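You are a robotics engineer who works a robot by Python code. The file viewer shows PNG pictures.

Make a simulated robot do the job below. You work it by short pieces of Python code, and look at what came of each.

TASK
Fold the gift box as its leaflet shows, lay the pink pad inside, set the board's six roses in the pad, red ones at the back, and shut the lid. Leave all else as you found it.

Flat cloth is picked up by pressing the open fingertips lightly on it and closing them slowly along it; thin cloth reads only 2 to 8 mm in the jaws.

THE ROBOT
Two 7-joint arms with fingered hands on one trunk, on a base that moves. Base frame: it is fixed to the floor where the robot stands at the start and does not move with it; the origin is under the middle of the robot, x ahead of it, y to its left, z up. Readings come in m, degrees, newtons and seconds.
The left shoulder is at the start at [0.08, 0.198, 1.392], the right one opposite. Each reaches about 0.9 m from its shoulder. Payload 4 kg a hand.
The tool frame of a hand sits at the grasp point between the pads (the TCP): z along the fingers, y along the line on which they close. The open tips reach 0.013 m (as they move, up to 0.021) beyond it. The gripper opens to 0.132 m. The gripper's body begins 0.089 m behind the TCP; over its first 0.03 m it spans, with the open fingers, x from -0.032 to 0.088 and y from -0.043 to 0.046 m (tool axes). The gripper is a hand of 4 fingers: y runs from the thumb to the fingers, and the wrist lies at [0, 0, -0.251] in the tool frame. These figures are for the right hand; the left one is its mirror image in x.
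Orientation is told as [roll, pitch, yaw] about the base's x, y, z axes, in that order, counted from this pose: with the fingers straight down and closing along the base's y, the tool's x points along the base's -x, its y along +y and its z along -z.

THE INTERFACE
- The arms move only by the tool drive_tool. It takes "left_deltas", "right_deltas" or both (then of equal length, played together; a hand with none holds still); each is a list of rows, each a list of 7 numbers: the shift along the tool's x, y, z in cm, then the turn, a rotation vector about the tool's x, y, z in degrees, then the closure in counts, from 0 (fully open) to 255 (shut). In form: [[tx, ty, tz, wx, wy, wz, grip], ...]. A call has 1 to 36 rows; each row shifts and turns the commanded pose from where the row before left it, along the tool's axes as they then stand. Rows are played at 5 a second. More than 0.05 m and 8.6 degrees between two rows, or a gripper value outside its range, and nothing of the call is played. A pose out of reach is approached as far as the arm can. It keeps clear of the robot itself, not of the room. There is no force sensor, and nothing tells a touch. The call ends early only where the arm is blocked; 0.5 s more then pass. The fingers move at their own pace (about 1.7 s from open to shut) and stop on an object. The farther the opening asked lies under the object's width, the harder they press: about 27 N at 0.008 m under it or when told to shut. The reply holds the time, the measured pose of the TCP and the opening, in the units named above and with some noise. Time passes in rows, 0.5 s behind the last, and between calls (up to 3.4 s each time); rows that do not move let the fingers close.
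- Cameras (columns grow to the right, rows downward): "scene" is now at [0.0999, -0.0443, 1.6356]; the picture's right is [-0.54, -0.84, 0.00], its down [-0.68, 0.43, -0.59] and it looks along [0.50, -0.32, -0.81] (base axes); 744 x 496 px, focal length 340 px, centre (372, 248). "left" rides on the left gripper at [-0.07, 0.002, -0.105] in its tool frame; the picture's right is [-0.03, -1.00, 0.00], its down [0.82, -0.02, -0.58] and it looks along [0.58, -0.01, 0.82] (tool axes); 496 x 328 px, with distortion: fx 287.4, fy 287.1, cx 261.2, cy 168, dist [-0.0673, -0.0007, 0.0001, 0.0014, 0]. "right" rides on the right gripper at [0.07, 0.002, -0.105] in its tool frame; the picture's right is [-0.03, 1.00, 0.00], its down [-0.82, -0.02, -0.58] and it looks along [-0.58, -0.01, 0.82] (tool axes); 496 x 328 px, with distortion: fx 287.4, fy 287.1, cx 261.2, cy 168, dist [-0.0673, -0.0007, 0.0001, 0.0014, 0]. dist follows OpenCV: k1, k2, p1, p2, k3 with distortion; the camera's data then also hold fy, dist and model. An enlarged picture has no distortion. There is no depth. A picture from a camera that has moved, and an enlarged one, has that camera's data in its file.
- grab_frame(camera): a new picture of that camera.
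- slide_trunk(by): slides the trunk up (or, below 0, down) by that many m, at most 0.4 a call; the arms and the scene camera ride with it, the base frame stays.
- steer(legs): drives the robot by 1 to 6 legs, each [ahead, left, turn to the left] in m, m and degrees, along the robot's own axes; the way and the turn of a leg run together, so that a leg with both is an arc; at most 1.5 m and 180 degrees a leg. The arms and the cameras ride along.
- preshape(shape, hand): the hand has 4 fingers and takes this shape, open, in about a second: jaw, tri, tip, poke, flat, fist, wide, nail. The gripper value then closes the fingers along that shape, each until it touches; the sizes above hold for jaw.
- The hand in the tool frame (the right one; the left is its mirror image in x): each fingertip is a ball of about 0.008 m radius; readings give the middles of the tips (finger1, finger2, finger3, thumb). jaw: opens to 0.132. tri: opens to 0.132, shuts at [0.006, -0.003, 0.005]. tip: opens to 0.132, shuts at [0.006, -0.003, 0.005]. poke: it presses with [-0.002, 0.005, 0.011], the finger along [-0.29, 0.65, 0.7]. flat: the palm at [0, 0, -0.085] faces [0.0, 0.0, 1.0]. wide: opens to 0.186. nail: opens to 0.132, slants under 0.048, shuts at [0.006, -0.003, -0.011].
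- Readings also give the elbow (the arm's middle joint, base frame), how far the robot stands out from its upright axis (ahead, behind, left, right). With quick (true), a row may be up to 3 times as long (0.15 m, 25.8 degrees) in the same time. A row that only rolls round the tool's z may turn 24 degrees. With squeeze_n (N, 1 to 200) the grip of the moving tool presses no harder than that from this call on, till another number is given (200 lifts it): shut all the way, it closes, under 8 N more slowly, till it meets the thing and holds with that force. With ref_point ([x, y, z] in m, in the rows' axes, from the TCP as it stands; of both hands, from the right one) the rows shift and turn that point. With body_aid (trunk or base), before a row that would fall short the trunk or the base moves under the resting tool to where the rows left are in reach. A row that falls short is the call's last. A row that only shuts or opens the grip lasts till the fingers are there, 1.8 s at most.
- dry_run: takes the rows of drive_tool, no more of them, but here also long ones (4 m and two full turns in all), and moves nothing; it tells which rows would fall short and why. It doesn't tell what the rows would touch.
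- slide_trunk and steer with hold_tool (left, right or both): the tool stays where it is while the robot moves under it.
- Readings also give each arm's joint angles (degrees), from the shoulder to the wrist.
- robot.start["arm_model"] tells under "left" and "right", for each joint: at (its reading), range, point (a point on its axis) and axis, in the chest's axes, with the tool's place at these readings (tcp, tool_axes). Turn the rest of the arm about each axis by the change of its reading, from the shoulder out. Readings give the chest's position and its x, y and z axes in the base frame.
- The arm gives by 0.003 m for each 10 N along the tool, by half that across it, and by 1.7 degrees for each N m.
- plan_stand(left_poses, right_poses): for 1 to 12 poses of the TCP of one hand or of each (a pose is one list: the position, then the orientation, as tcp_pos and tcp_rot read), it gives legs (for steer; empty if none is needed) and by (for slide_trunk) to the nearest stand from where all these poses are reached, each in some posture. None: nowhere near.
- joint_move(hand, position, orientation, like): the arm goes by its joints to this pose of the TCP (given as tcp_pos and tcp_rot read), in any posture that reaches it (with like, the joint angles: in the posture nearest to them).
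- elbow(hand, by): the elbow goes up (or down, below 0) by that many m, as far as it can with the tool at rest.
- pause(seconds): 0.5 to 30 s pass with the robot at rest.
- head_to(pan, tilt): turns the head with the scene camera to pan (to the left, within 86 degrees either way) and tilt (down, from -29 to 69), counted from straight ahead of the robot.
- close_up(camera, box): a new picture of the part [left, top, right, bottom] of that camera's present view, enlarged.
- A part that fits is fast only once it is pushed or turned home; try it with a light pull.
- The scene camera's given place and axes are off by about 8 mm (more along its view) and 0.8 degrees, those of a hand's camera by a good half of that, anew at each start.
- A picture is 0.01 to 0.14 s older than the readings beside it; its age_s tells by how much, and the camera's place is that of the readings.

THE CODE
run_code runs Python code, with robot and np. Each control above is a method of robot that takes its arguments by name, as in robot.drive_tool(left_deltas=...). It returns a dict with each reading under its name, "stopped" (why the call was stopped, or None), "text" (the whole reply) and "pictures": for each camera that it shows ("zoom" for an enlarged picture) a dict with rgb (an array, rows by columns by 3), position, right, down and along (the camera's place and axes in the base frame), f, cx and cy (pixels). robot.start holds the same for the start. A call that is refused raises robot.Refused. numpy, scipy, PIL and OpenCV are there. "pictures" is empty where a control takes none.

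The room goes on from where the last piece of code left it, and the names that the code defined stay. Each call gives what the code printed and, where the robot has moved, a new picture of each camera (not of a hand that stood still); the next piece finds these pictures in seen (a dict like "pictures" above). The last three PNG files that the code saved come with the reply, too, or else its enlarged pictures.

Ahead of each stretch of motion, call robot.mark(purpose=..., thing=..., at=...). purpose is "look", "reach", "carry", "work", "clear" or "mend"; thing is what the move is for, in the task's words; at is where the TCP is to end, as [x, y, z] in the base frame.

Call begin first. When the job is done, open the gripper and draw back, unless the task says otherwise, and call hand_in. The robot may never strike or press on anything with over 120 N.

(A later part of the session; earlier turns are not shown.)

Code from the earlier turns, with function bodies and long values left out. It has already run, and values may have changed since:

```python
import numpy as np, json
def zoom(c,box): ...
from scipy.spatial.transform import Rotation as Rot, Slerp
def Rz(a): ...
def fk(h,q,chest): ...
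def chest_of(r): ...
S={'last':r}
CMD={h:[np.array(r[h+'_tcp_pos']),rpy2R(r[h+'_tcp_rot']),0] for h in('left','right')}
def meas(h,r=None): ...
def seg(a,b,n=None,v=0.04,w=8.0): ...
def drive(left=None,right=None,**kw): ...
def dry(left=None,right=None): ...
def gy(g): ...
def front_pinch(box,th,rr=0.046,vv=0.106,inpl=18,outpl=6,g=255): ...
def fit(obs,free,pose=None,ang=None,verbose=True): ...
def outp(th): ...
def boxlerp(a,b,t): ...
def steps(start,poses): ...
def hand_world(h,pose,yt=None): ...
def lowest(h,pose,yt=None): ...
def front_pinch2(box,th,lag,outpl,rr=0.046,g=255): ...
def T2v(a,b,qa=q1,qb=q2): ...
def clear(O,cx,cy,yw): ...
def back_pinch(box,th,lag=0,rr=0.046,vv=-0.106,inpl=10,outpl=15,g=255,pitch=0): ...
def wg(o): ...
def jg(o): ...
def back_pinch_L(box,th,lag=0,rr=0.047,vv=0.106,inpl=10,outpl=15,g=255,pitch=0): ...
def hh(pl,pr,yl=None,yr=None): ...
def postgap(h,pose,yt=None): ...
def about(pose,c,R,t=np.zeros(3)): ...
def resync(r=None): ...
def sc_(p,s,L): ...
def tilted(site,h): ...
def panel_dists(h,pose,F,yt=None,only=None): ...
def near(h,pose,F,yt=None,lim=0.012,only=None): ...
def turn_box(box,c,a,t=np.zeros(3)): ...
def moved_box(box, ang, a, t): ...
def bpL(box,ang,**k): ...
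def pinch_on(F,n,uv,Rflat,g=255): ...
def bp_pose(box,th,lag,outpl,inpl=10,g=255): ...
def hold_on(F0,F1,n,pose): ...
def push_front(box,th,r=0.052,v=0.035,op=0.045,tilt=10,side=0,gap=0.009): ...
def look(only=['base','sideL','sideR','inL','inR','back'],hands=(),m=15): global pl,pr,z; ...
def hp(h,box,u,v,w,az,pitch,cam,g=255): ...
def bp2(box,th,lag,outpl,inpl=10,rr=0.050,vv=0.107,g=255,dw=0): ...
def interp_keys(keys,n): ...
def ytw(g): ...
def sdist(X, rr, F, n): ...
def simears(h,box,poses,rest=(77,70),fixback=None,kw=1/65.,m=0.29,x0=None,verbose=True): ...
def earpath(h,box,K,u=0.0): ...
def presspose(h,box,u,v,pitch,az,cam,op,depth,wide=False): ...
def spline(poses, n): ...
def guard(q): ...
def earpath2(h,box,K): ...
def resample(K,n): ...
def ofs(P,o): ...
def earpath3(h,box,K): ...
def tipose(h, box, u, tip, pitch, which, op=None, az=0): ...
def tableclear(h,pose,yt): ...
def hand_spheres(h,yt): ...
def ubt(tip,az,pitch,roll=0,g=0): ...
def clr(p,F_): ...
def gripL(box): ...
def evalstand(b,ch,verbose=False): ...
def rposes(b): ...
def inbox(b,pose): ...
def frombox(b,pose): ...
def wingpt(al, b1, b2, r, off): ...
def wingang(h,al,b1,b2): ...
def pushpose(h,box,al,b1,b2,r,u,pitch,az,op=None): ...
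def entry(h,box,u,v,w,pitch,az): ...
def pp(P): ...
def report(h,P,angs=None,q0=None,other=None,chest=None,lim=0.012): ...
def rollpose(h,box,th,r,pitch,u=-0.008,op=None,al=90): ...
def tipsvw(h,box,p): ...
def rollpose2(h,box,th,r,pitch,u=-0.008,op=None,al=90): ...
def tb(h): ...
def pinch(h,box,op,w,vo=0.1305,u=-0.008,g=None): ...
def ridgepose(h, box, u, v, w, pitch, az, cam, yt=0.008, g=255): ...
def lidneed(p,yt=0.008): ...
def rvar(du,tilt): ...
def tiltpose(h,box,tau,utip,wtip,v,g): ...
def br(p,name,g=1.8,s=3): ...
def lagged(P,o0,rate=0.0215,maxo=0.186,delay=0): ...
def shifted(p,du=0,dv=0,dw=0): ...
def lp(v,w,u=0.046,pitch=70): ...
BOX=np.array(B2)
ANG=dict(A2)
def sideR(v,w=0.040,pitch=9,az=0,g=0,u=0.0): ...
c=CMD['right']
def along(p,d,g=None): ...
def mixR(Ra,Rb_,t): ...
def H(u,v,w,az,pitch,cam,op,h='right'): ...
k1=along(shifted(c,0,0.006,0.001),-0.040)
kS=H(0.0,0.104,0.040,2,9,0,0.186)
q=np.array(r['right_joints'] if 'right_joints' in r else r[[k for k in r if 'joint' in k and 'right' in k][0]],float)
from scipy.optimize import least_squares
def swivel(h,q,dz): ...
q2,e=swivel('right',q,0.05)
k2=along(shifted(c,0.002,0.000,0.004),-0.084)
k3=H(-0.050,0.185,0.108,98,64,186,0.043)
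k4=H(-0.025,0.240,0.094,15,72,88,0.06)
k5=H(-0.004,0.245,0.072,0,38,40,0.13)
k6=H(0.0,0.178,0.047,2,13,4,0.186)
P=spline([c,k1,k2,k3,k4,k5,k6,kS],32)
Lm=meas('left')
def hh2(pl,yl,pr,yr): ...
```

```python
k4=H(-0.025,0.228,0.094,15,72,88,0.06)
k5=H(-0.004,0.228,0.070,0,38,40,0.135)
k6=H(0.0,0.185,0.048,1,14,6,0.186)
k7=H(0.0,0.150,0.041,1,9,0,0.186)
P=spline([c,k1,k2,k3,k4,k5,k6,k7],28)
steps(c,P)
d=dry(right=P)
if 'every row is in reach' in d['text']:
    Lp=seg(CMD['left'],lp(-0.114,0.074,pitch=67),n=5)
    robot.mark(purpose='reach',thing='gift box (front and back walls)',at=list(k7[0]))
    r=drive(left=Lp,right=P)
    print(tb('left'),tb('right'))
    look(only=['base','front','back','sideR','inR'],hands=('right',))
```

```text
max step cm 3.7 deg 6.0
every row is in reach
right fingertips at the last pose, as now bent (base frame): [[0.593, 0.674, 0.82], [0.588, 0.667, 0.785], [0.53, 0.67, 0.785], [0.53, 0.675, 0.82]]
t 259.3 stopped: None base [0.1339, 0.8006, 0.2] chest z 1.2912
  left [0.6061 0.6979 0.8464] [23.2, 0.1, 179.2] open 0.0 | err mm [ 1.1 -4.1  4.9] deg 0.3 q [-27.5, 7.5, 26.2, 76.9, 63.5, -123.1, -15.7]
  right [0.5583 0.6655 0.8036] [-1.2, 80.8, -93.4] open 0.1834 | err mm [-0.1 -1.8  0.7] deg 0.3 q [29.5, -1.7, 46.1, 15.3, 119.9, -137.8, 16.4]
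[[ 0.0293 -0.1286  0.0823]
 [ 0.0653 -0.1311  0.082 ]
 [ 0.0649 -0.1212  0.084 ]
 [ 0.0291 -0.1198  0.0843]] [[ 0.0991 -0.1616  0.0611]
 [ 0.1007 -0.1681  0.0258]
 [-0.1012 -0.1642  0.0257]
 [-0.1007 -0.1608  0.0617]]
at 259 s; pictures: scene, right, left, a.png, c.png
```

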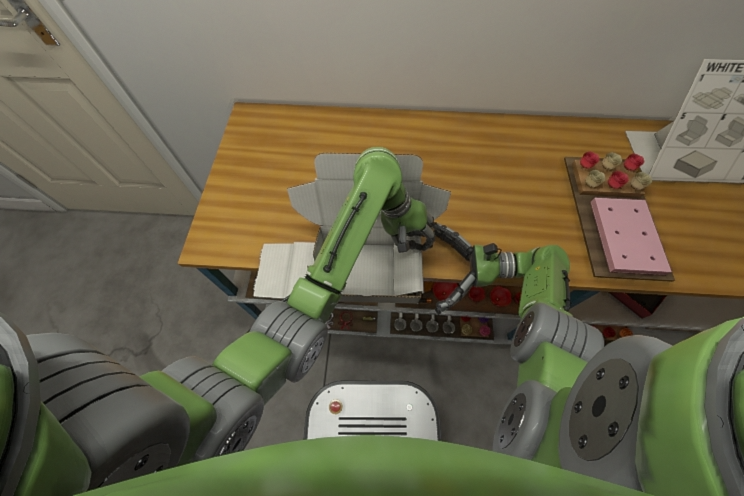

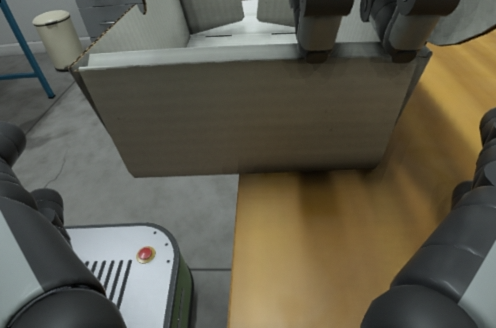

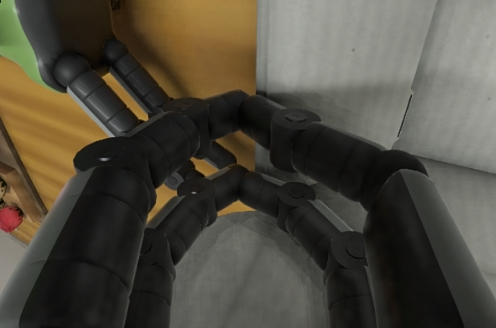

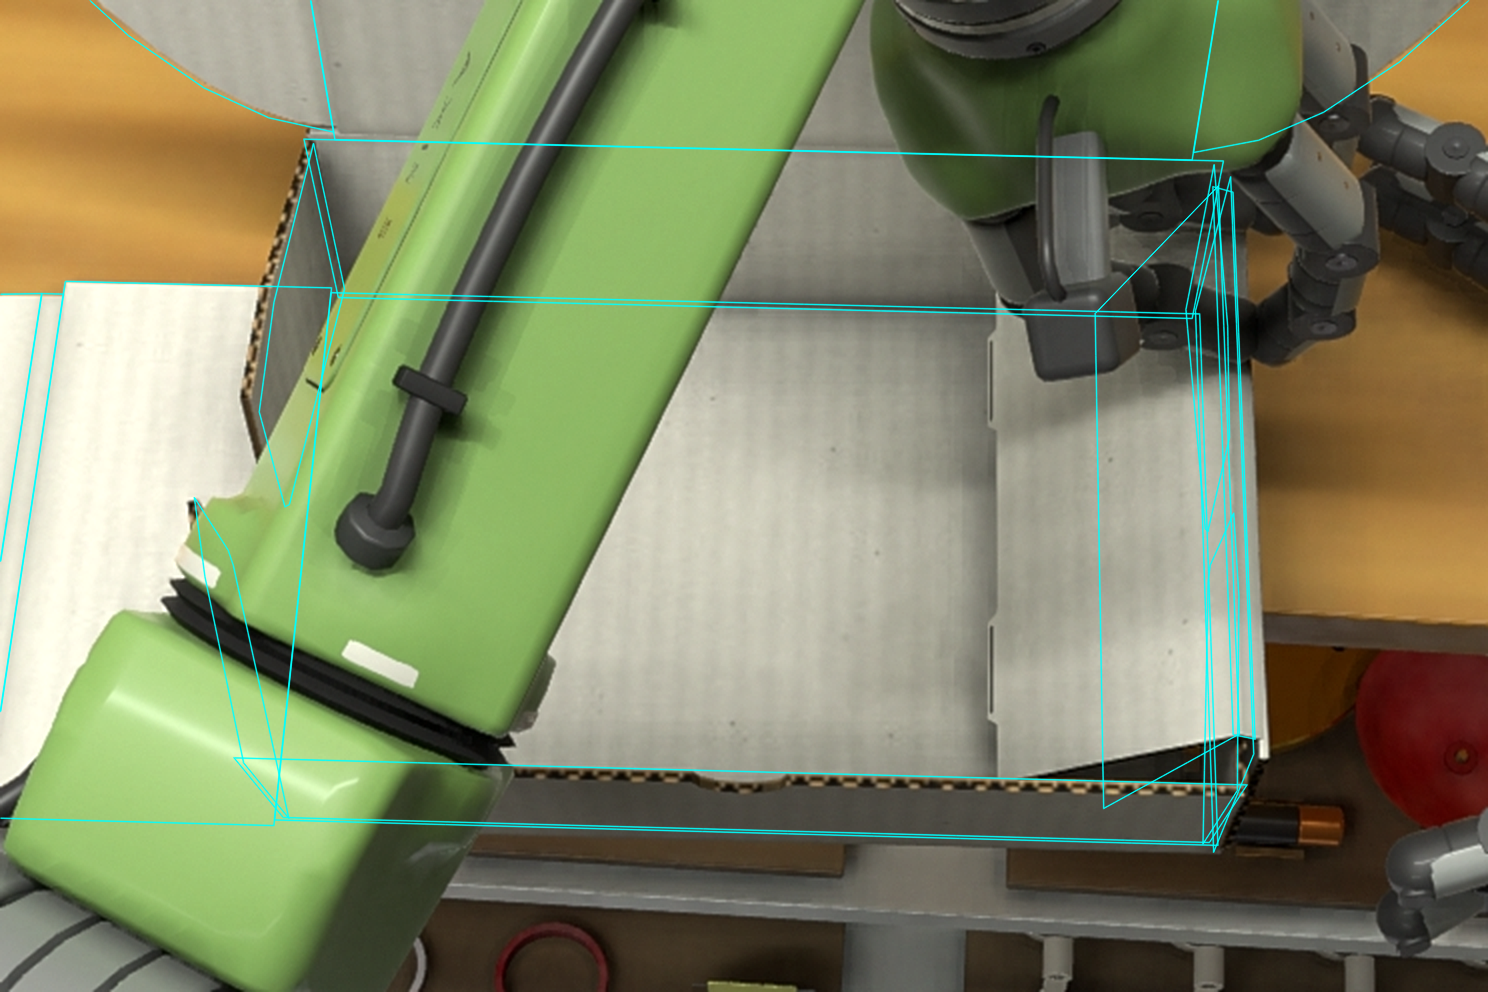

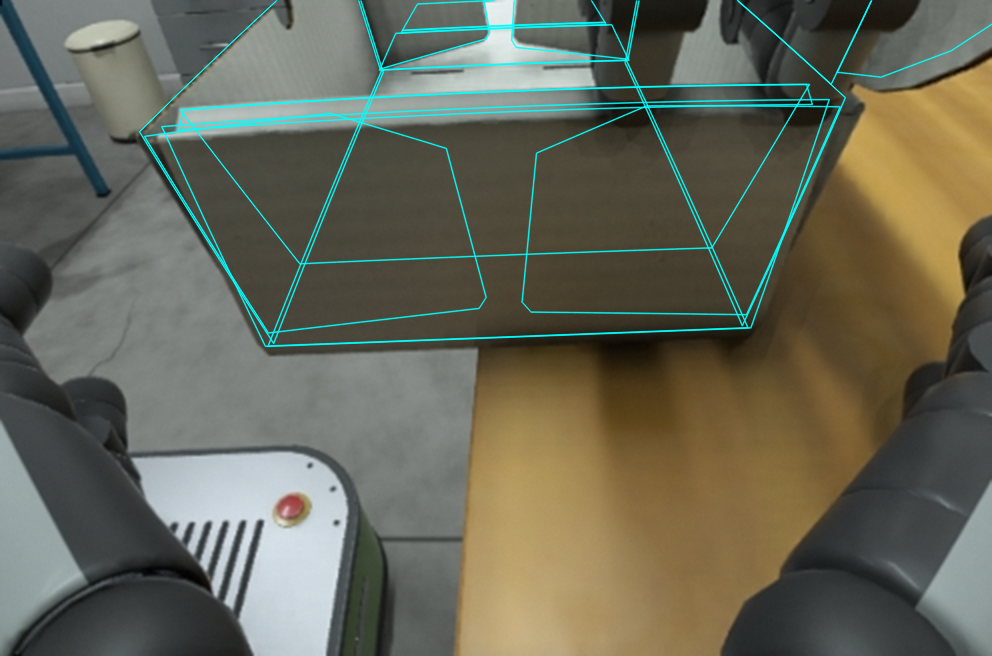

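```python
kS=H(0.001,0.100,0.040,1,9,0,0.186)
P=seg(CMD['right'],kS,n=5)
kC=[kS[0],kS[1],wg(0.153)]
P+= [kC]*4
Lp=seg(CMD['left'],lp(-0.111,0.075,pitch=67),n=4)
robot.mark(purpose='reach',thing='gift box (front and back walls)',at=list(kS[0]))
r=drive(left=Lp,right=P,squeeze_n=20)
print(tb('left'),tb('right'))
look(only=['base','front','back','sideR'],hands=('right',))
```

```text
t 262.2 stopped: None base [0.1339, 0.8005, 0.2] chest z 1.2912
  left [0.6052 0.7018 0.848 ] [23.0, 0.0, 179.1] open 0.0 | err mm [ 0.1 -3.2  5.5] deg 0.1 q [-27.1, 7.3, 26.5, 77.0, 63.9, -123.5, -15.6]
  right [0.5601 0.7143 0.8036] [-1.1, 80.9, -93.4] open 0.1655 | err mm [-0.2 -3.   1.7] deg 0.4 q [22.7, -7.9, 48.7, 20.3, 118.1, -128.6, 13.7]
[[ 0.028  -0.1243  0.0835]
 [ 0.0643 -0.1273  0.0835]
 [ 0.0639 -0.1174  0.0855]
 [ 0.0281 -0.116   0.085 ]] [[ 0.0845 -0.1044  0.0601]
 [ 0.0843 -0.1098  0.0243]
 [-0.0856 -0.1071  0.0245]
 [-0.0841 -0.1018  0.0601]]
at 262 s; pictures: scene, right, a.png, c.png
```

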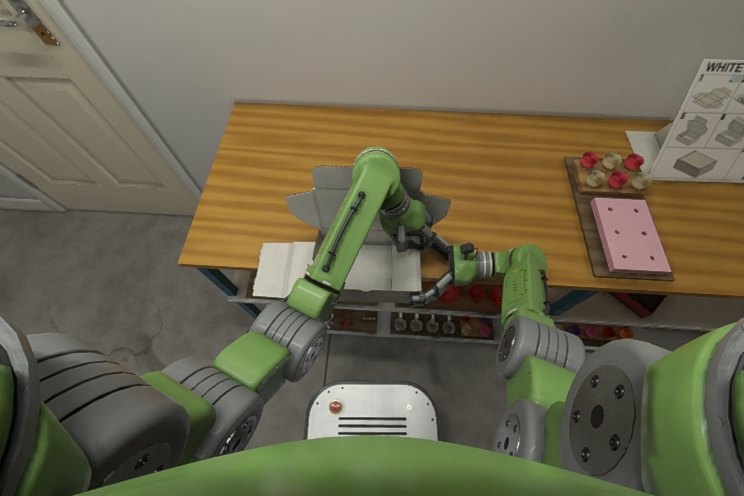

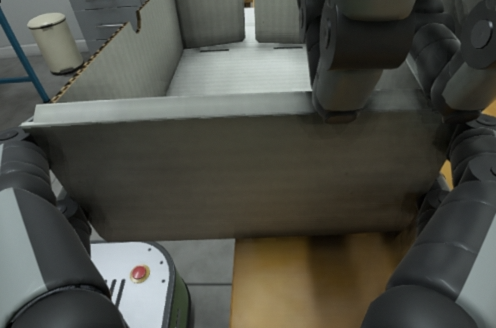

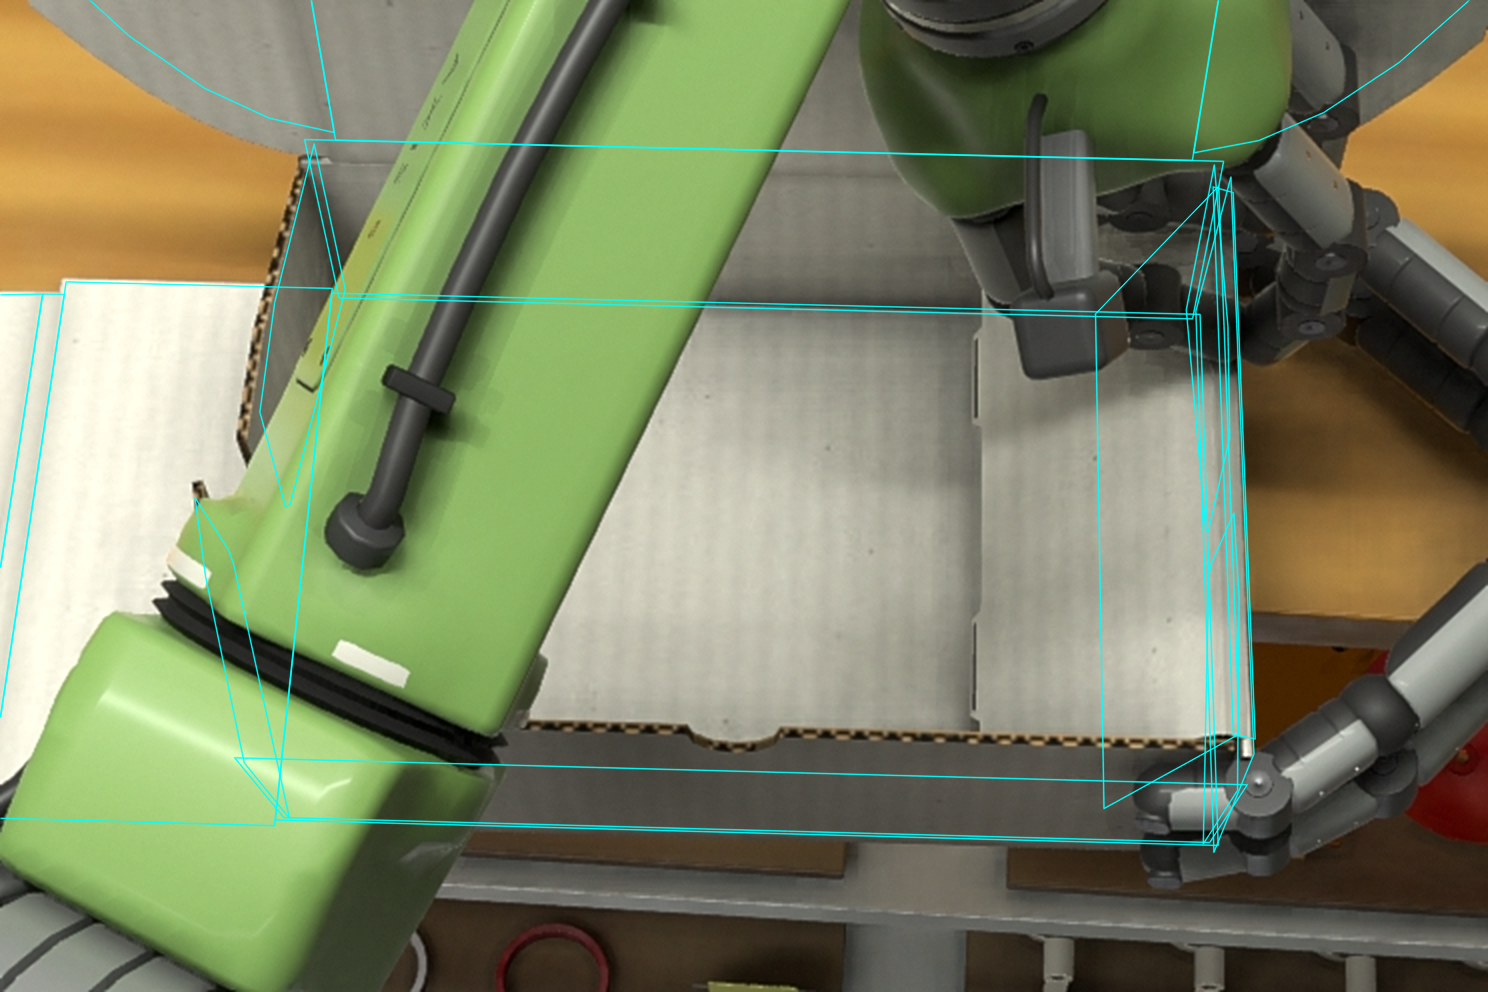

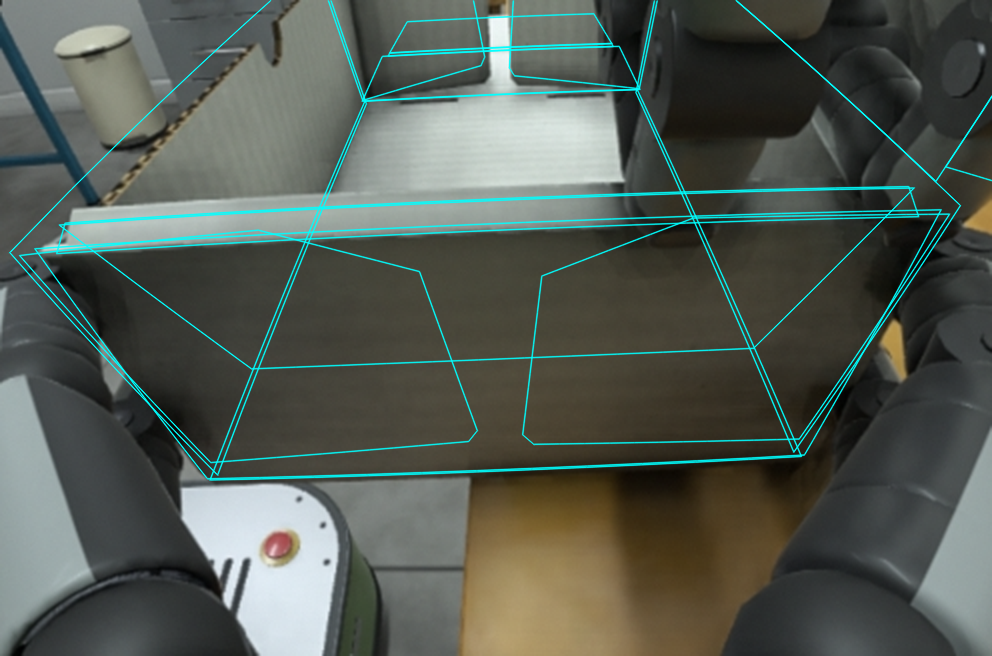

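```python
z=zoom('scene',[250,180,460,320]); br(z,'a.png',1.3,2)
pr=zoom('right',[250,40,490,200]); br(pr,'b.png',2.0,2)
pl=zoom('left',[180,60,380,195]); br(pl,'c.png',1.6,2)
```

```text
at 262 s; pictures: a.png, b.png, c.png
```

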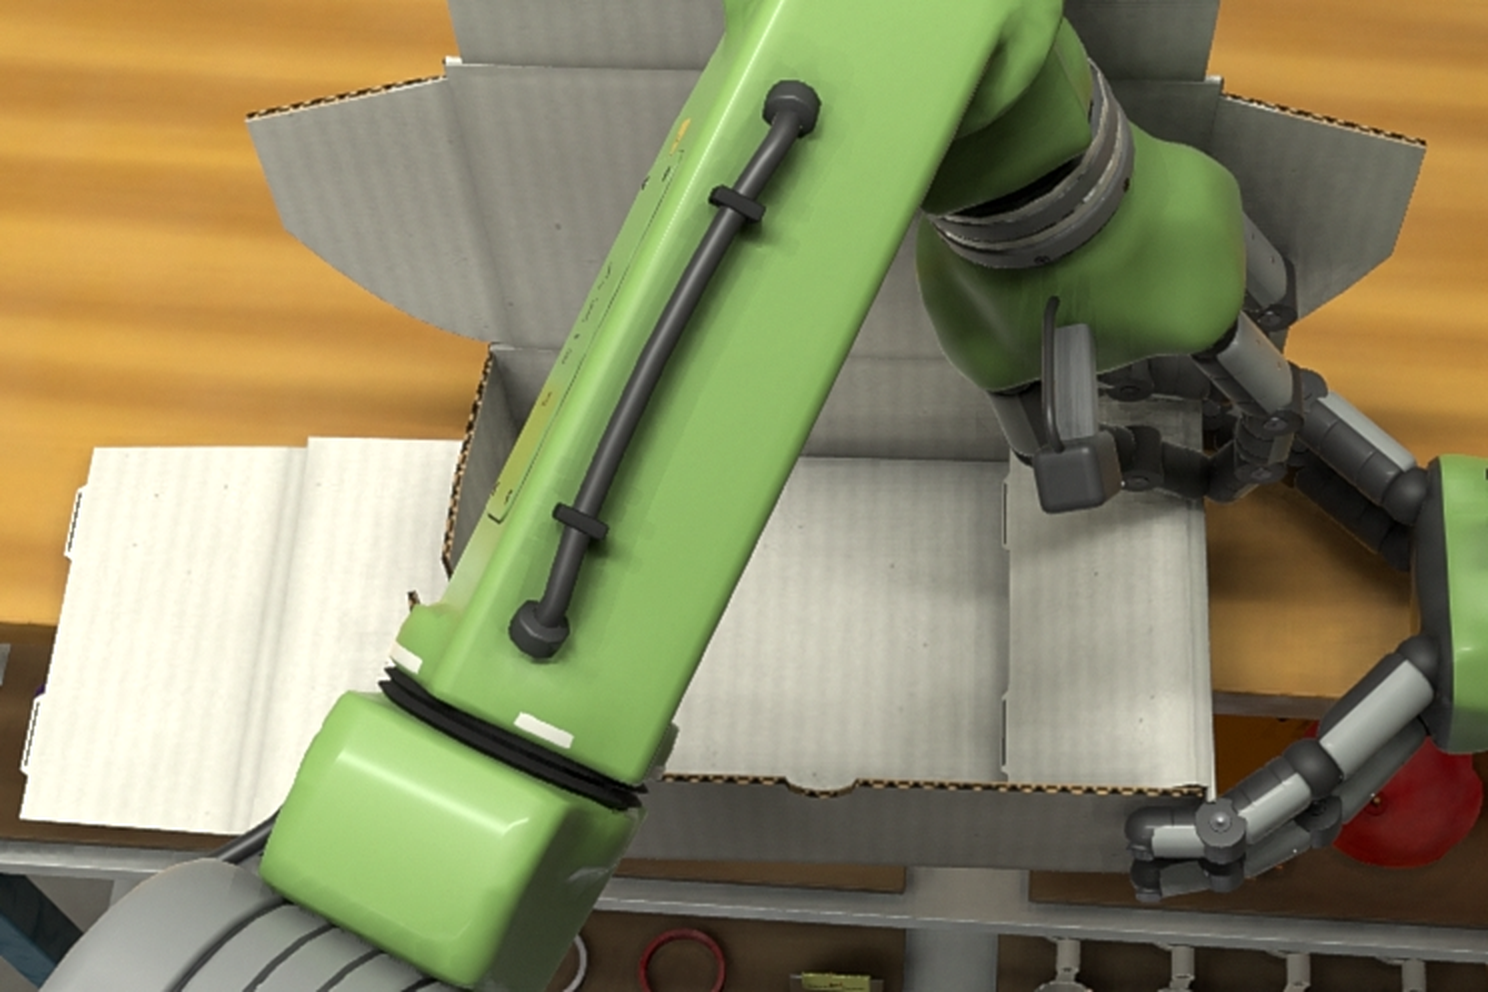

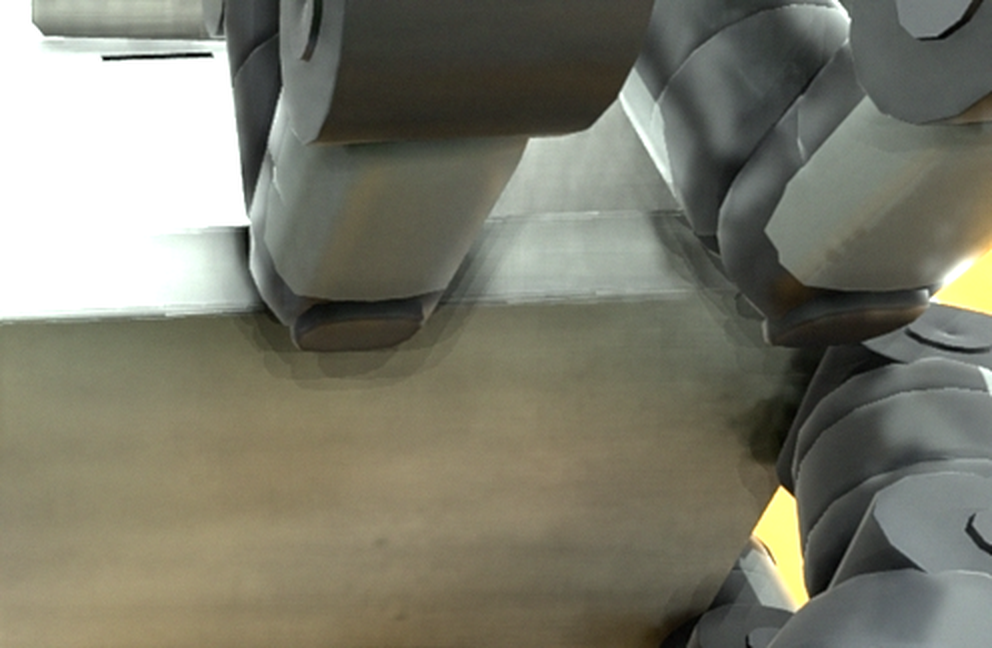

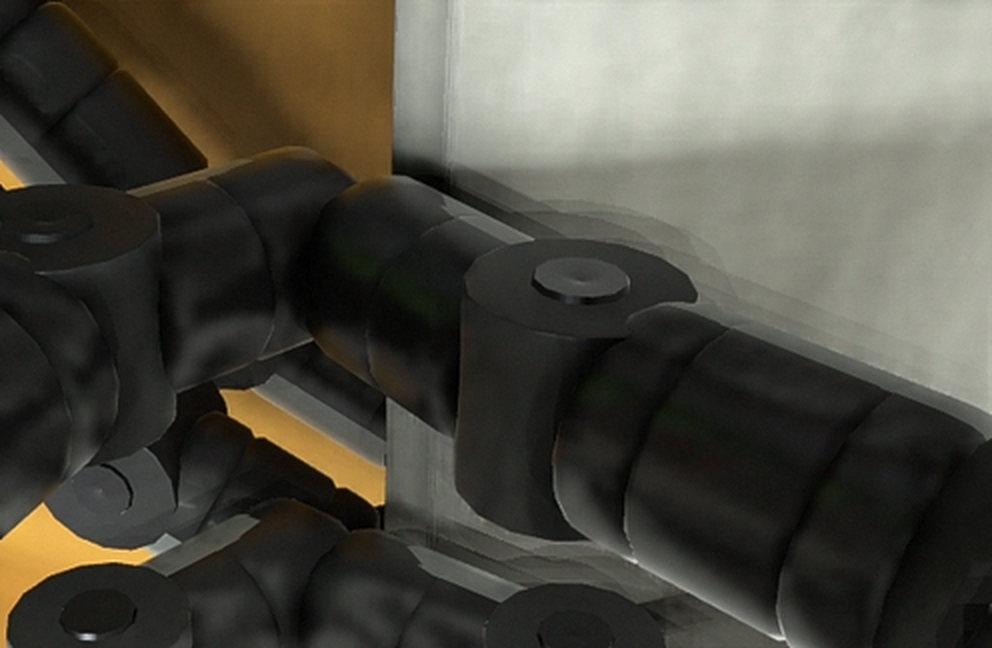

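```python
L=[((94,448),'inL',(0.0703,0.2705)),((21,819),'inL',(-0.0703,0.2705)),((308,437),'sideL',(0.0775,0.194)),((490,346),'back',(0.150,0.118)),((284,227),'wingL',(0.215,0.173)),((247,119),'wingL',(0.2695,0.173)),((1394,253),'wingR',(0.215,-0.173)),((1425,144),'wingR',(0.2695,-0.173)),((700,778),'front',(-0.149,0.1),(-0.149,-0.1)),((1100,790),'front',(-0.149,0.1),(-0.149,-0.1)),((868,864),'base',(-0.0775,0.1),(-0.0775,-0.1)),((900,459),'base',(0.075,0.1),(0.075,-0.1)),((1009,620),'inR',(0.07,-0.2705),(-0.07,-0.2705)),((1212,792),'sideR',(-0.0775,-0.194))]
A0=dict(ANG); A0.update(topR=57,inR=75)
B2,A2=fit(sc_(z,2,L),['x','y','yaw','front','back','lid','sideR','inR'],BOX,A0)
BOX=np.array(B2); ANG=dict(A2)
print(tb('left'))
```

```text
{'x': np.float64(562.2), 'y': np.float64(818.9), 'yaw': np.float64(-1.1), 'front': np.float64(90.0), 'back': np.float64(90.9), 'lid': np.float64(-3.6), 'sideR': np.float64(90.1), 'inR': np.float64(71.4)} res mm [ 0.7  0.8  0.9  0.   0.3  0.1 -0.8 -0.4 -0.2  0.3 -0.6 -0.3 -0.7 -0.4  0.5 -0.1 -0.1  0.1  0.6  0.2  0.  -0.2  1.2]
[[ 0.0271 -0.1258  0.0835]
 [ 0.0634 -0.1287  0.0835]
 [ 0.0629 -0.1189  0.0855]
 [ 0.0271 -0.1176  0.085 ]]
at 262 s; pictures: none, as the robot has not moved
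```

```python
def up2(v,w,pitch,u=0.015,ref='nail',h='left'):
    # pose of the shut hand pointing to the right end, camera on top; (u,v,w) is the upper pair's nail tip or ball centre
    p=hp('left',BOX,u,v,w,0,pitch,0,255)
    o=np.array([-0.018,0,0.014 if ref=='nail' else 0.004])
    return [p[0]-p[1]@o,p[1],255]
def ballsvw(p):
    return [np.round((Rz(BOX[3]).T@(p[0]+p[1]@np.array([x,0,0.004])-BOX[:3]))*1000,1) for x in (-0.018,0.018)]
cl=CMD['left']; m=meas('left')
T1=up2(-0.114,0.081,75); print(ballsvw(T1))
a1=[m[0]+Rz(BOX[3])@np.array([-0.014,0.002,0.012]),cl[1],255]
a2=[up2(-0.114,0.096,72,u=0.013)[0]*0.5+0.5*(a1[0]+np.array([-0.012,0,0.003])),mixR(cl[1],T1[1],0.45),255]
a3=up2(-0.114,0.090,75); a3[1]=mixR(cl[1],T1[1],0.93)
P=spline([cl,a1,a2,a3,T1],15); steps(cl,P)
report('left',P)
Rm_=meas('right')
print([hh2(p,0.004,Rm_,0.086)[0] for p in P])
_=dry(left=P)
```

```text
[array([  15. , -111.4,   90.7]), array([ 15. , -76.6,  81.3])]
max step cm 2.4 deg 6.3
0 [0.59  0.704 0.861] [ -28    4   30   80   66 -127  -10] e0.0 g0.03 reach0.473 tab0.085 {'lid': 4, 'tuck': 5, 'topR': 8, 'inR': 7} 
1 [0.585 0.705 0.862] [ -28    2   31   80   66 -128   -3] e0.0 g0.02 reach0.468 tab0.086 {'lid': 8, 'tuck': 9, 'topR': 9, 'inR': 9} 
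2 [0.582 0.706 0.863] [ -29    1   33   80   65 -128    4] e0.0 g0.01 reach0.463 tab0.086 {'topR': 11, 'inR': 10} 
3 [0.579 0.709 0.864] [ -29    0   34   80   65 -128   11] e0.0 g0.00 reach0.460 tab0.086 {'topR': 12, 'inR': 12} 
4 [0.578 0.711 0.864] [ -29   -1   35   80   64 -129   17] e0.0 g-0.01 reach0.457 tab0.087 {} 
5 [0.577 0.713 0.864] [ -29   -2   37   79   64 -129   23] e0.0 g-0.01 reach0.456 tab0.086 {} 
6 [0.576 0.715 0.864] [ -30   -2   38   79   63 -129   30] e0.0 g-0.02 reach0.455 tab0.086 {} 
7 [0.576 0.717 0.864] [ -30   -3   39   78   63 -129   36] e0.0 g-0.02 reach0.454 tab0.086 {} 
8 [0.576 0.719 0.864] [ -30   -3   40   77   63 -130   43] e0.0 g-0.03 reach0.454 tab0.086 {'lid': 12} 
9 [0.576 0.721 0.864] [ -30   -4   41   76   62 -130   49] e0.0 g-0.03 reach0.455 tab0.086 {'lid': 11} 
10 [0.576 0.723 0.863] [ -30   -4   43   75   62 -130   55] e0.0 g-0.04 reach0.455 tab0.085 {'lid': 11} 
11 [0.576 0.724 0.863] [ -30   -5   44   74   62 -131   62] e0.0 g-0.04 reach0.456 tab0.085 {'lid': 11} 
12 [0.575 0.725 0.862] [ -30   -5   45   72   62 -131   68] e0.0 g-0.04 reach0.458 tab0.084 {'lid': 12} 
13 [0.575 0.726 0.861] [ -30   -5   46   71   61 -131   74] e0.0 g-0.04 reach0.460 tab0.083 {} 
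14 [0.575 0.726 0.852] [ -30   -5   46   70   60 -129   79] e0.0 g-0.04 reach0.466 tab0.075 {'sideR': 10, 'topR': 5, 'inR': 5} 
[0.0274, 0.0315, 0.0354, 0.039, 0.0424, 0.0454, 0.0475, 0.0492, 0.0509, 0.0527, 0.0547, 0.0539, 0.0528, 0.0512, 0.0465]
every row is in reach
left fingertips at the last pose, as now bent (base frame): [[0.582, 0.705, 0.851], [0.585, 0.74, 0.841], [0.577, 0.741, 0.846], [0.574, 0.706, 0.855]]
at 262 s; pictures: scene
```

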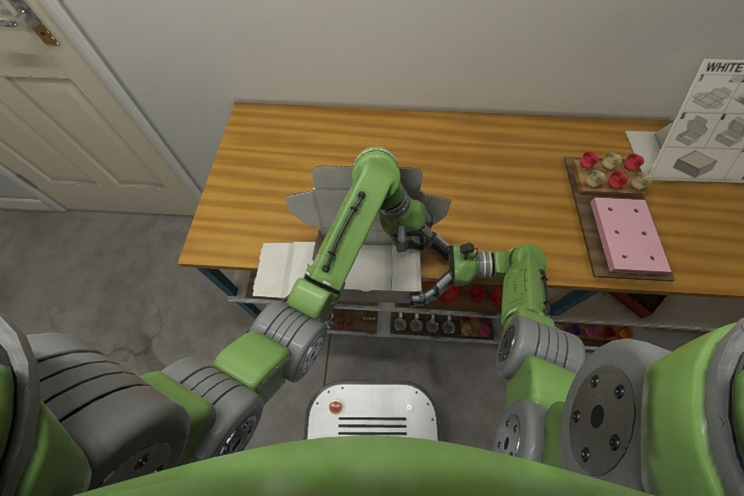

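```python
for i in range(1,6): P[i][2]=wg(0.010)
robot.mark(purpose='reach',thing='gift box (top of the right side wall)',at=list(T1[0]))
r=drive(left=P,squeeze_n=200)
print(tb('left'),tb('right'))
pr=zoom('right',[160,30,400,190]); br(pr,'b.png',2.0,2)
pl=zoom('left',[160,60,360,195]); br(pl,'c.png',1.6,2)
z=zoom('scene',[340,200,460,320]); br(z,'a.png',1.3,2)
```

```text
Traceback (most recent call last):
  File "code239", line 1, in <module>
    for i in range(1,6): P[i][2]=wg(0.010)
                         ~~~~^^^
TypeError: 'tuple' object does not support item assignment
at 262 s; pictures: none, as the robot has not moved
```

```python
P=[[p[0],p[1],(wg(0.010) if 1<=i<=5 else 255)] for i,p in enumerate(P)]
robot.mark(purpose='reach',thing='gift box (top of the right side wall)',at=list(T1[0]))
r=drive(left=P,squeeze_n=200)
print(tb('left'),tb('right'))
pr=zoom('right',[160,30,400,190]); br(pr,'b.png',2.0,2)
pl=zoom('left',[160,60,360,195]); br(pl,'c.png',1.6,2)
z=zoom('scene',[340,200,460,320]); br(z,'a.png',1.3,2)
```

```text
t 265.6 stopped: None base [0.1339, 0.8006, 0.2] chest z 1.2897
  left [0.5749 0.7249 0.8531] [-0.2, -14.9, -90.7] open 0.0 | err mm [-0.5 -0.7  1.4] deg 0.4 q [-30.4, -5.3, 46.7, 69.4, 60.1, -129.6, 79.8]
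  right [0.5606 0.7157 0.8018] [-1.3, 80.9, -93.5] open 0.164 | err mm [ 0.3 -1.6 -0.1] deg 0.3 q [22.4, -8.5, 50.3, 19.2, 117.9, -128.4, 13.5]
[[ 0.0204 -0.1121  0.0915]
 [ 0.0203 -0.0779  0.0828]
 [ 0.0105 -0.0773  0.0825]
 [ 0.0104 -0.1125  0.0922]] [[ 0.084  -0.1043  0.0583]
 [ 0.0838 -0.1097  0.0225]
 [-0.0861 -0.1076  0.0228]
 [-0.0846 -0.1023  0.0584]]
at 266 s; pictures: scene, left, b.png, c.png, a.png
```

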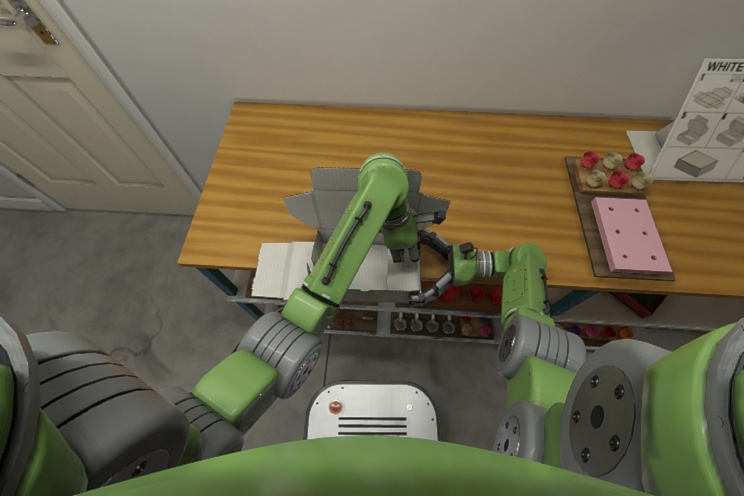

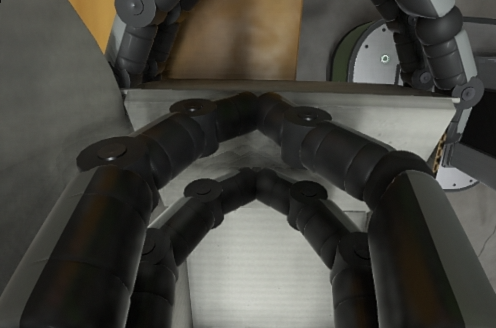

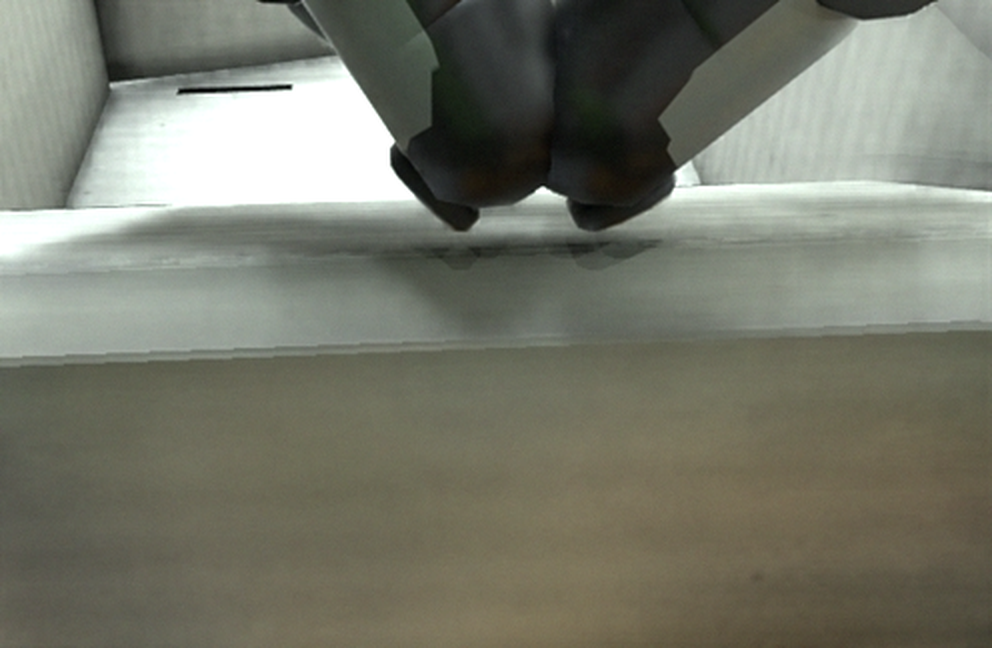

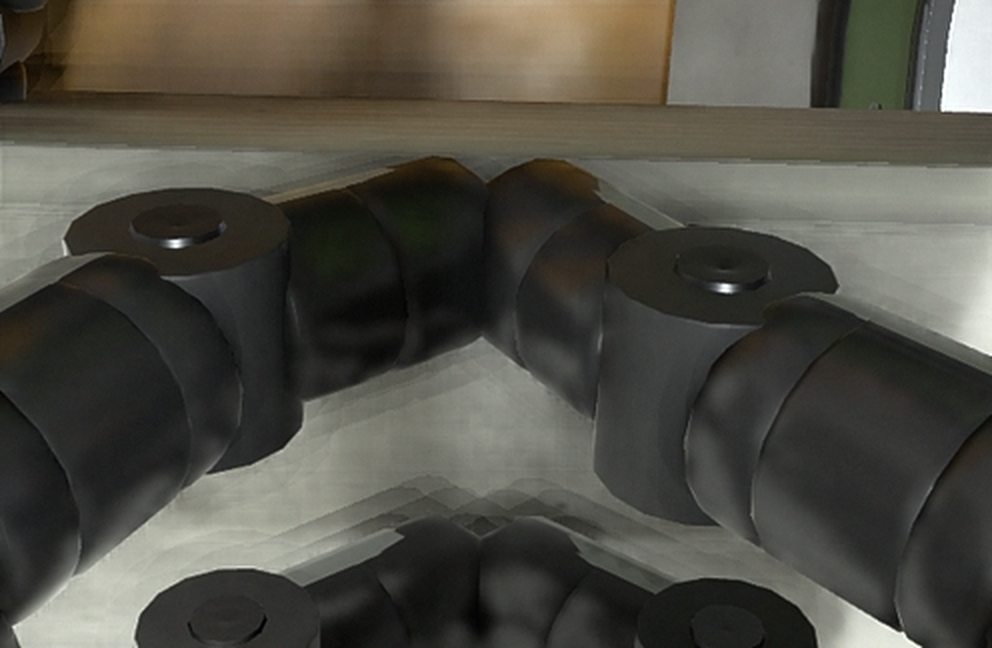

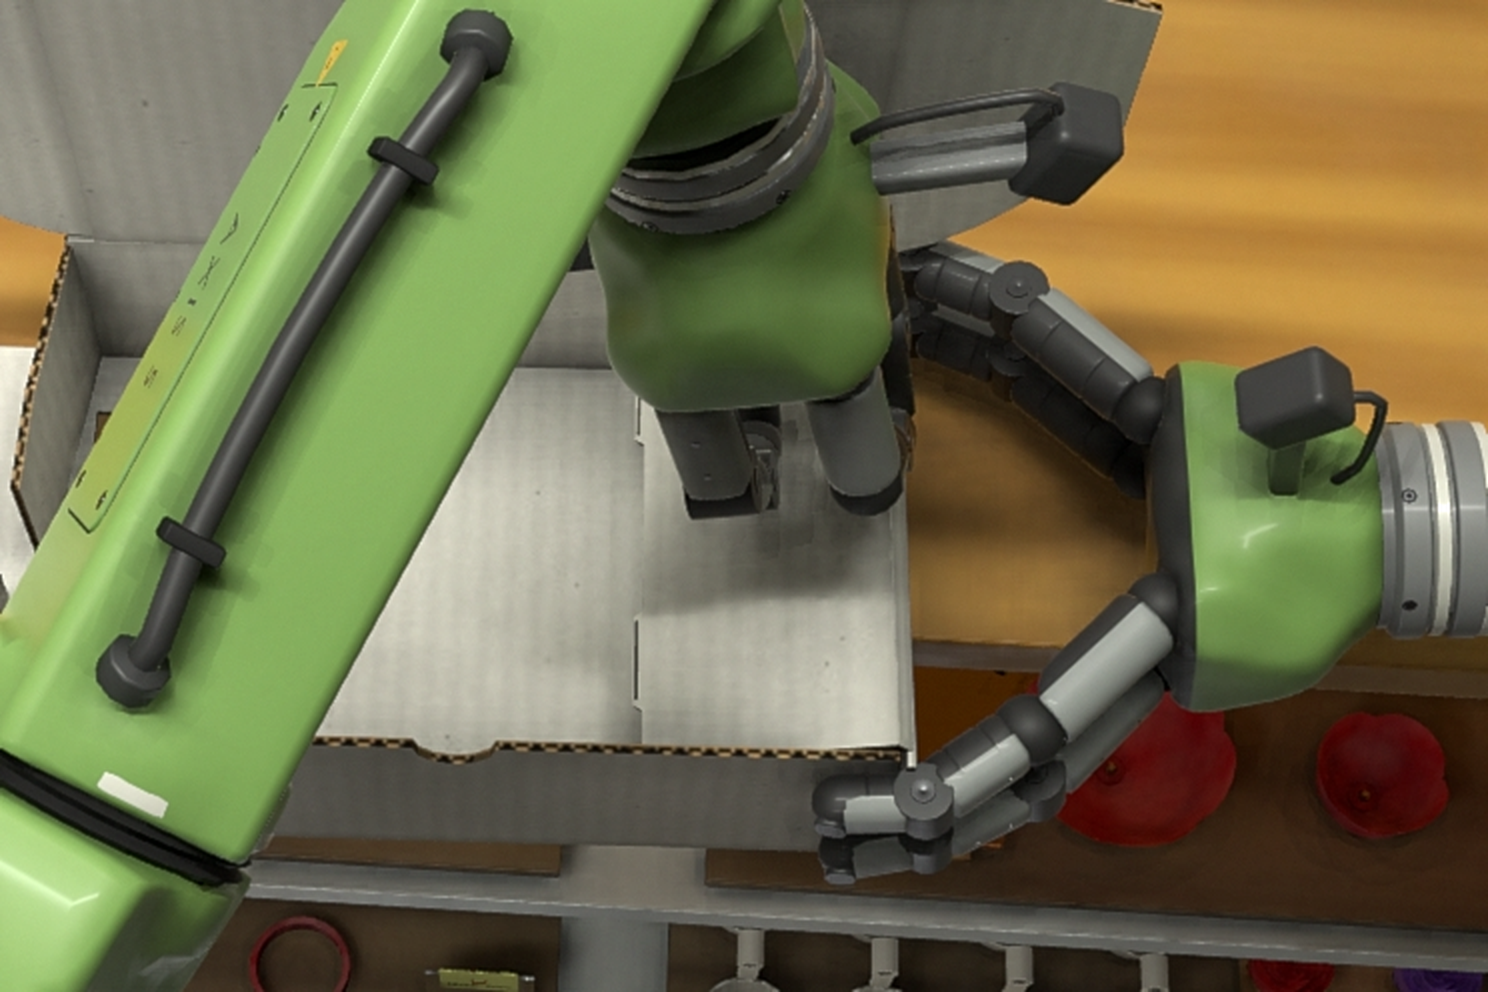

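```python
tgt=up2(-0.1105,0.067,75)
robot.mark(purpose='work',thing='gift box (top of the right side wall)',at=list(tgt[0]))
r=drive(left=seg(CMD['left'],tgt,n=5))
print(tb('left'),tb('right'))
pr=zoom('right',[160,30,400,190]); br(pr,'b.png',2.0,2)
z=zoom('scene',[340,200,460,320]); br(z,'a.png',1.3,2)
```

```text
t 266.8 stopped: None base [0.1339, 0.8006, 0.2] chest z 1.2901
  left [0.5748 0.727  0.8457] [0.3, -15.6, -91.1] open 0.0 | err mm [-0.7 -2.1  8. ] deg 0.7 q [-29.8, -5.8, 45.7, 70.2, 59.4, -127.6, 77.7]
  right [0.5603 0.7159 0.8019] [-1.3, 80.8, -93.4] open 0.1658 | err mm [ 0.  -1.4  0. ] deg 0.3 q [22.4, -8.2, 50.0, 19.1, 117.8, -128.4, 13.4]
[[ 0.0202 -0.11    0.0844]
 [ 0.0203 -0.0759  0.0752]
 [ 0.0106 -0.0753  0.0749]
 [ 0.0107 -0.1107  0.085 ]] [[ 0.0848 -0.1045  0.0581]
 [ 0.0835 -0.1094  0.0226]
 [-0.085  -0.107   0.0226]
 [-0.0842 -0.1027  0.0585]]
at 267 s; pictures: scene, left, b.png, a.png
```

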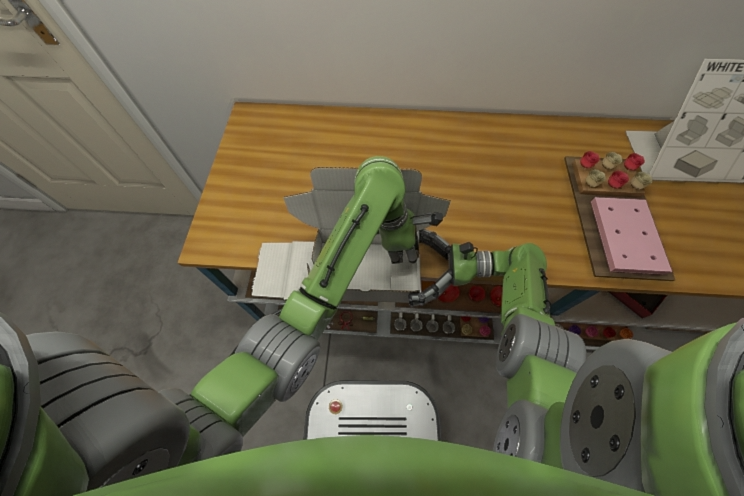

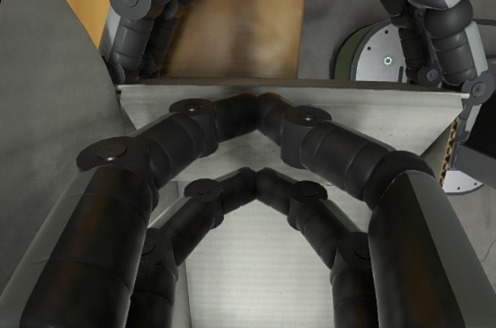

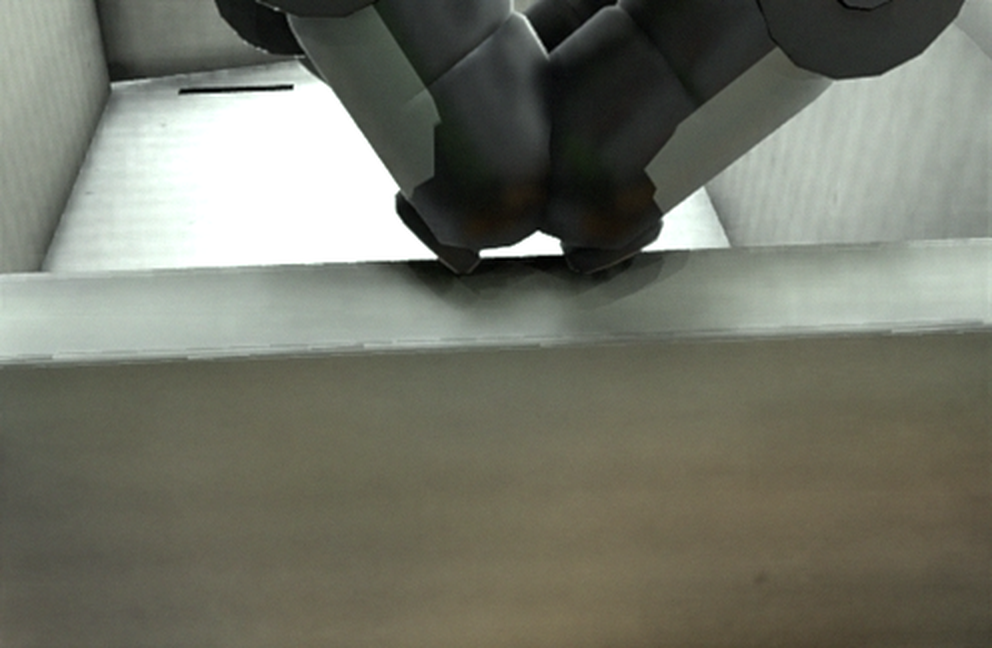

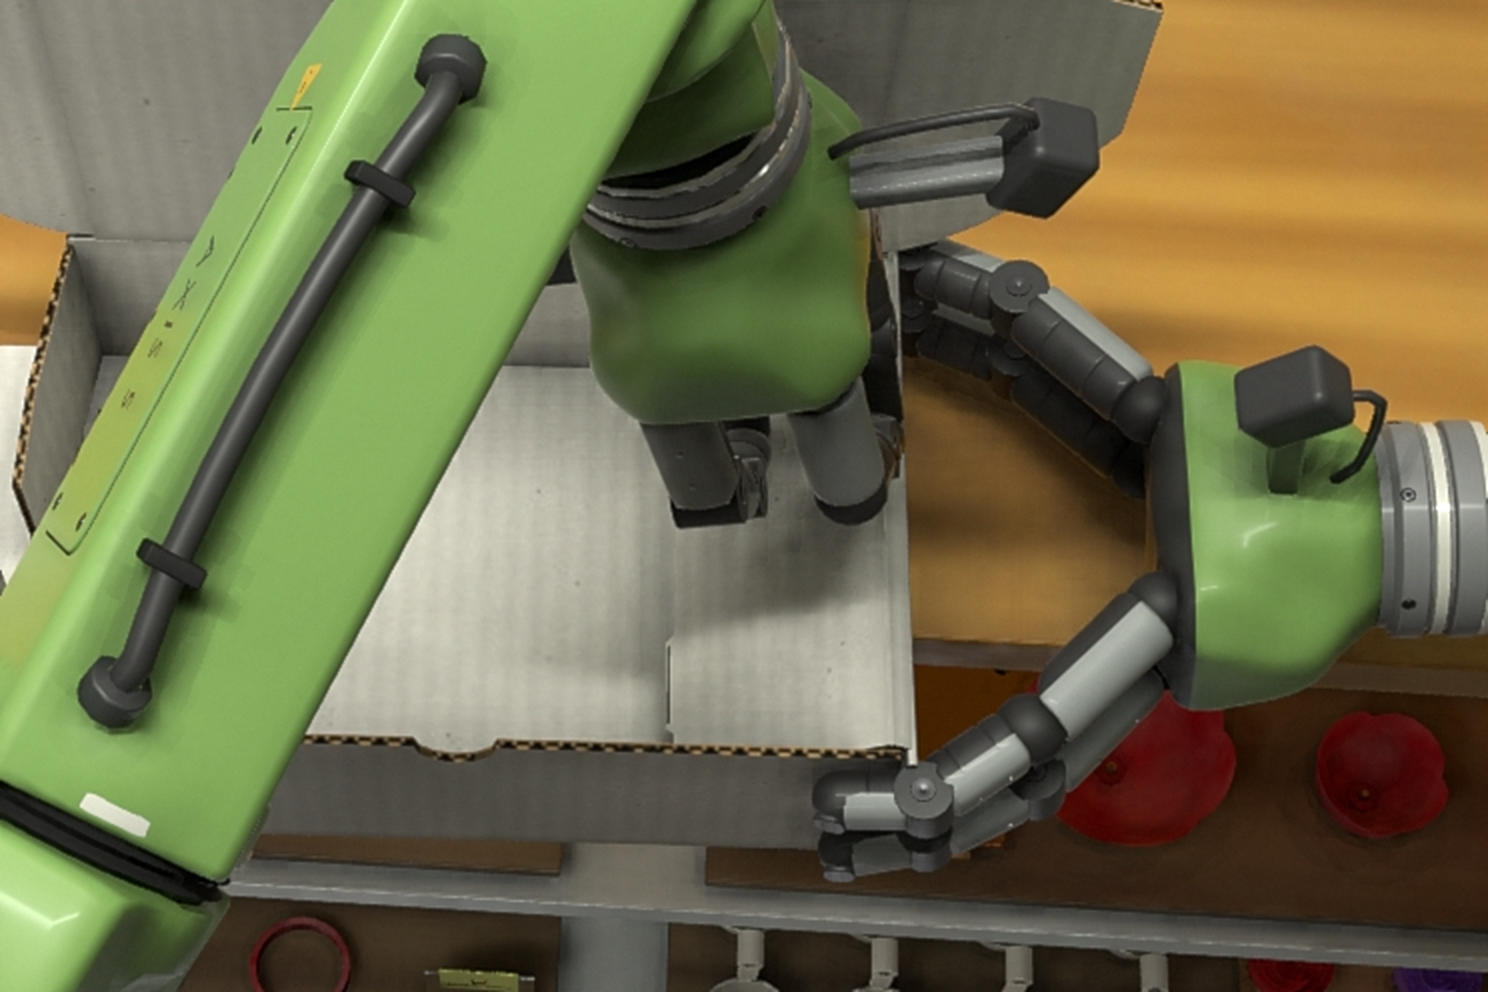

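```python
def theta_from(z,px,py,b1):
    A0=dict(ANG); A0.update(topR=b1)
    _,A=fit(sc_(z,2,[((px,py),'inR',(0.07,-0.2705),(-0.07,-0.2705))]),['inR'],BOX,A0,verbose=False)
    return round(A['inR']+b1,1)
print(theta_from(z,675,580,64))
tgt=up2(-0.1075,0.058,75)
robot.mark(purpose='work',thing='gift box (top of the right side wall)',at=list(tgt[0]))
r=drive(left=seg(CMD['left'],tgt,n=4))
print(tb('left'),tb('right'))
pr=zoom('right',[160,30,400,190]); br(pr,'b.png',2.0,2)
z=zoom('scene',[340,200,460,320]); br(z,'a.png',1.3,2)
```

```text
125.5
t 267.9 stopped: None base [0.1339, 0.8006, 0.2] chest z 1.2895
  left [0.5763 0.7285 0.8448] [0.5, -16.6, -91.6] open 0.0 | err mm [ 0.7 -3.6 16.1] deg 1.7 q [-29.1, -5.8, 45.0, 70.4, 59.5, -126.3, 75.8]
  right [0.5613 0.7157 0.8027] [-1.4, 81.0, -93.5] open 0.165 | err mm [ 1.  -1.6  0.8] deg 0.2 q [22.4, -7.6, 49.5, 18.7, 117.9, -128.4, 13.3]
[[ 0.0202 -0.1083  0.0843]
 [ 0.0219 -0.0746  0.0741]
 [ 0.0122 -0.0739  0.0737]
 [ 0.0104 -0.1089  0.0846]] [[ 0.0858 -0.1048  0.0588]
 [ 0.0861 -0.1096  0.0234]
 [-0.084  -0.1064  0.0237]
 [-0.0821 -0.1012  0.0594]]
at 268 s; pictures: scene, b.png, a.png
```

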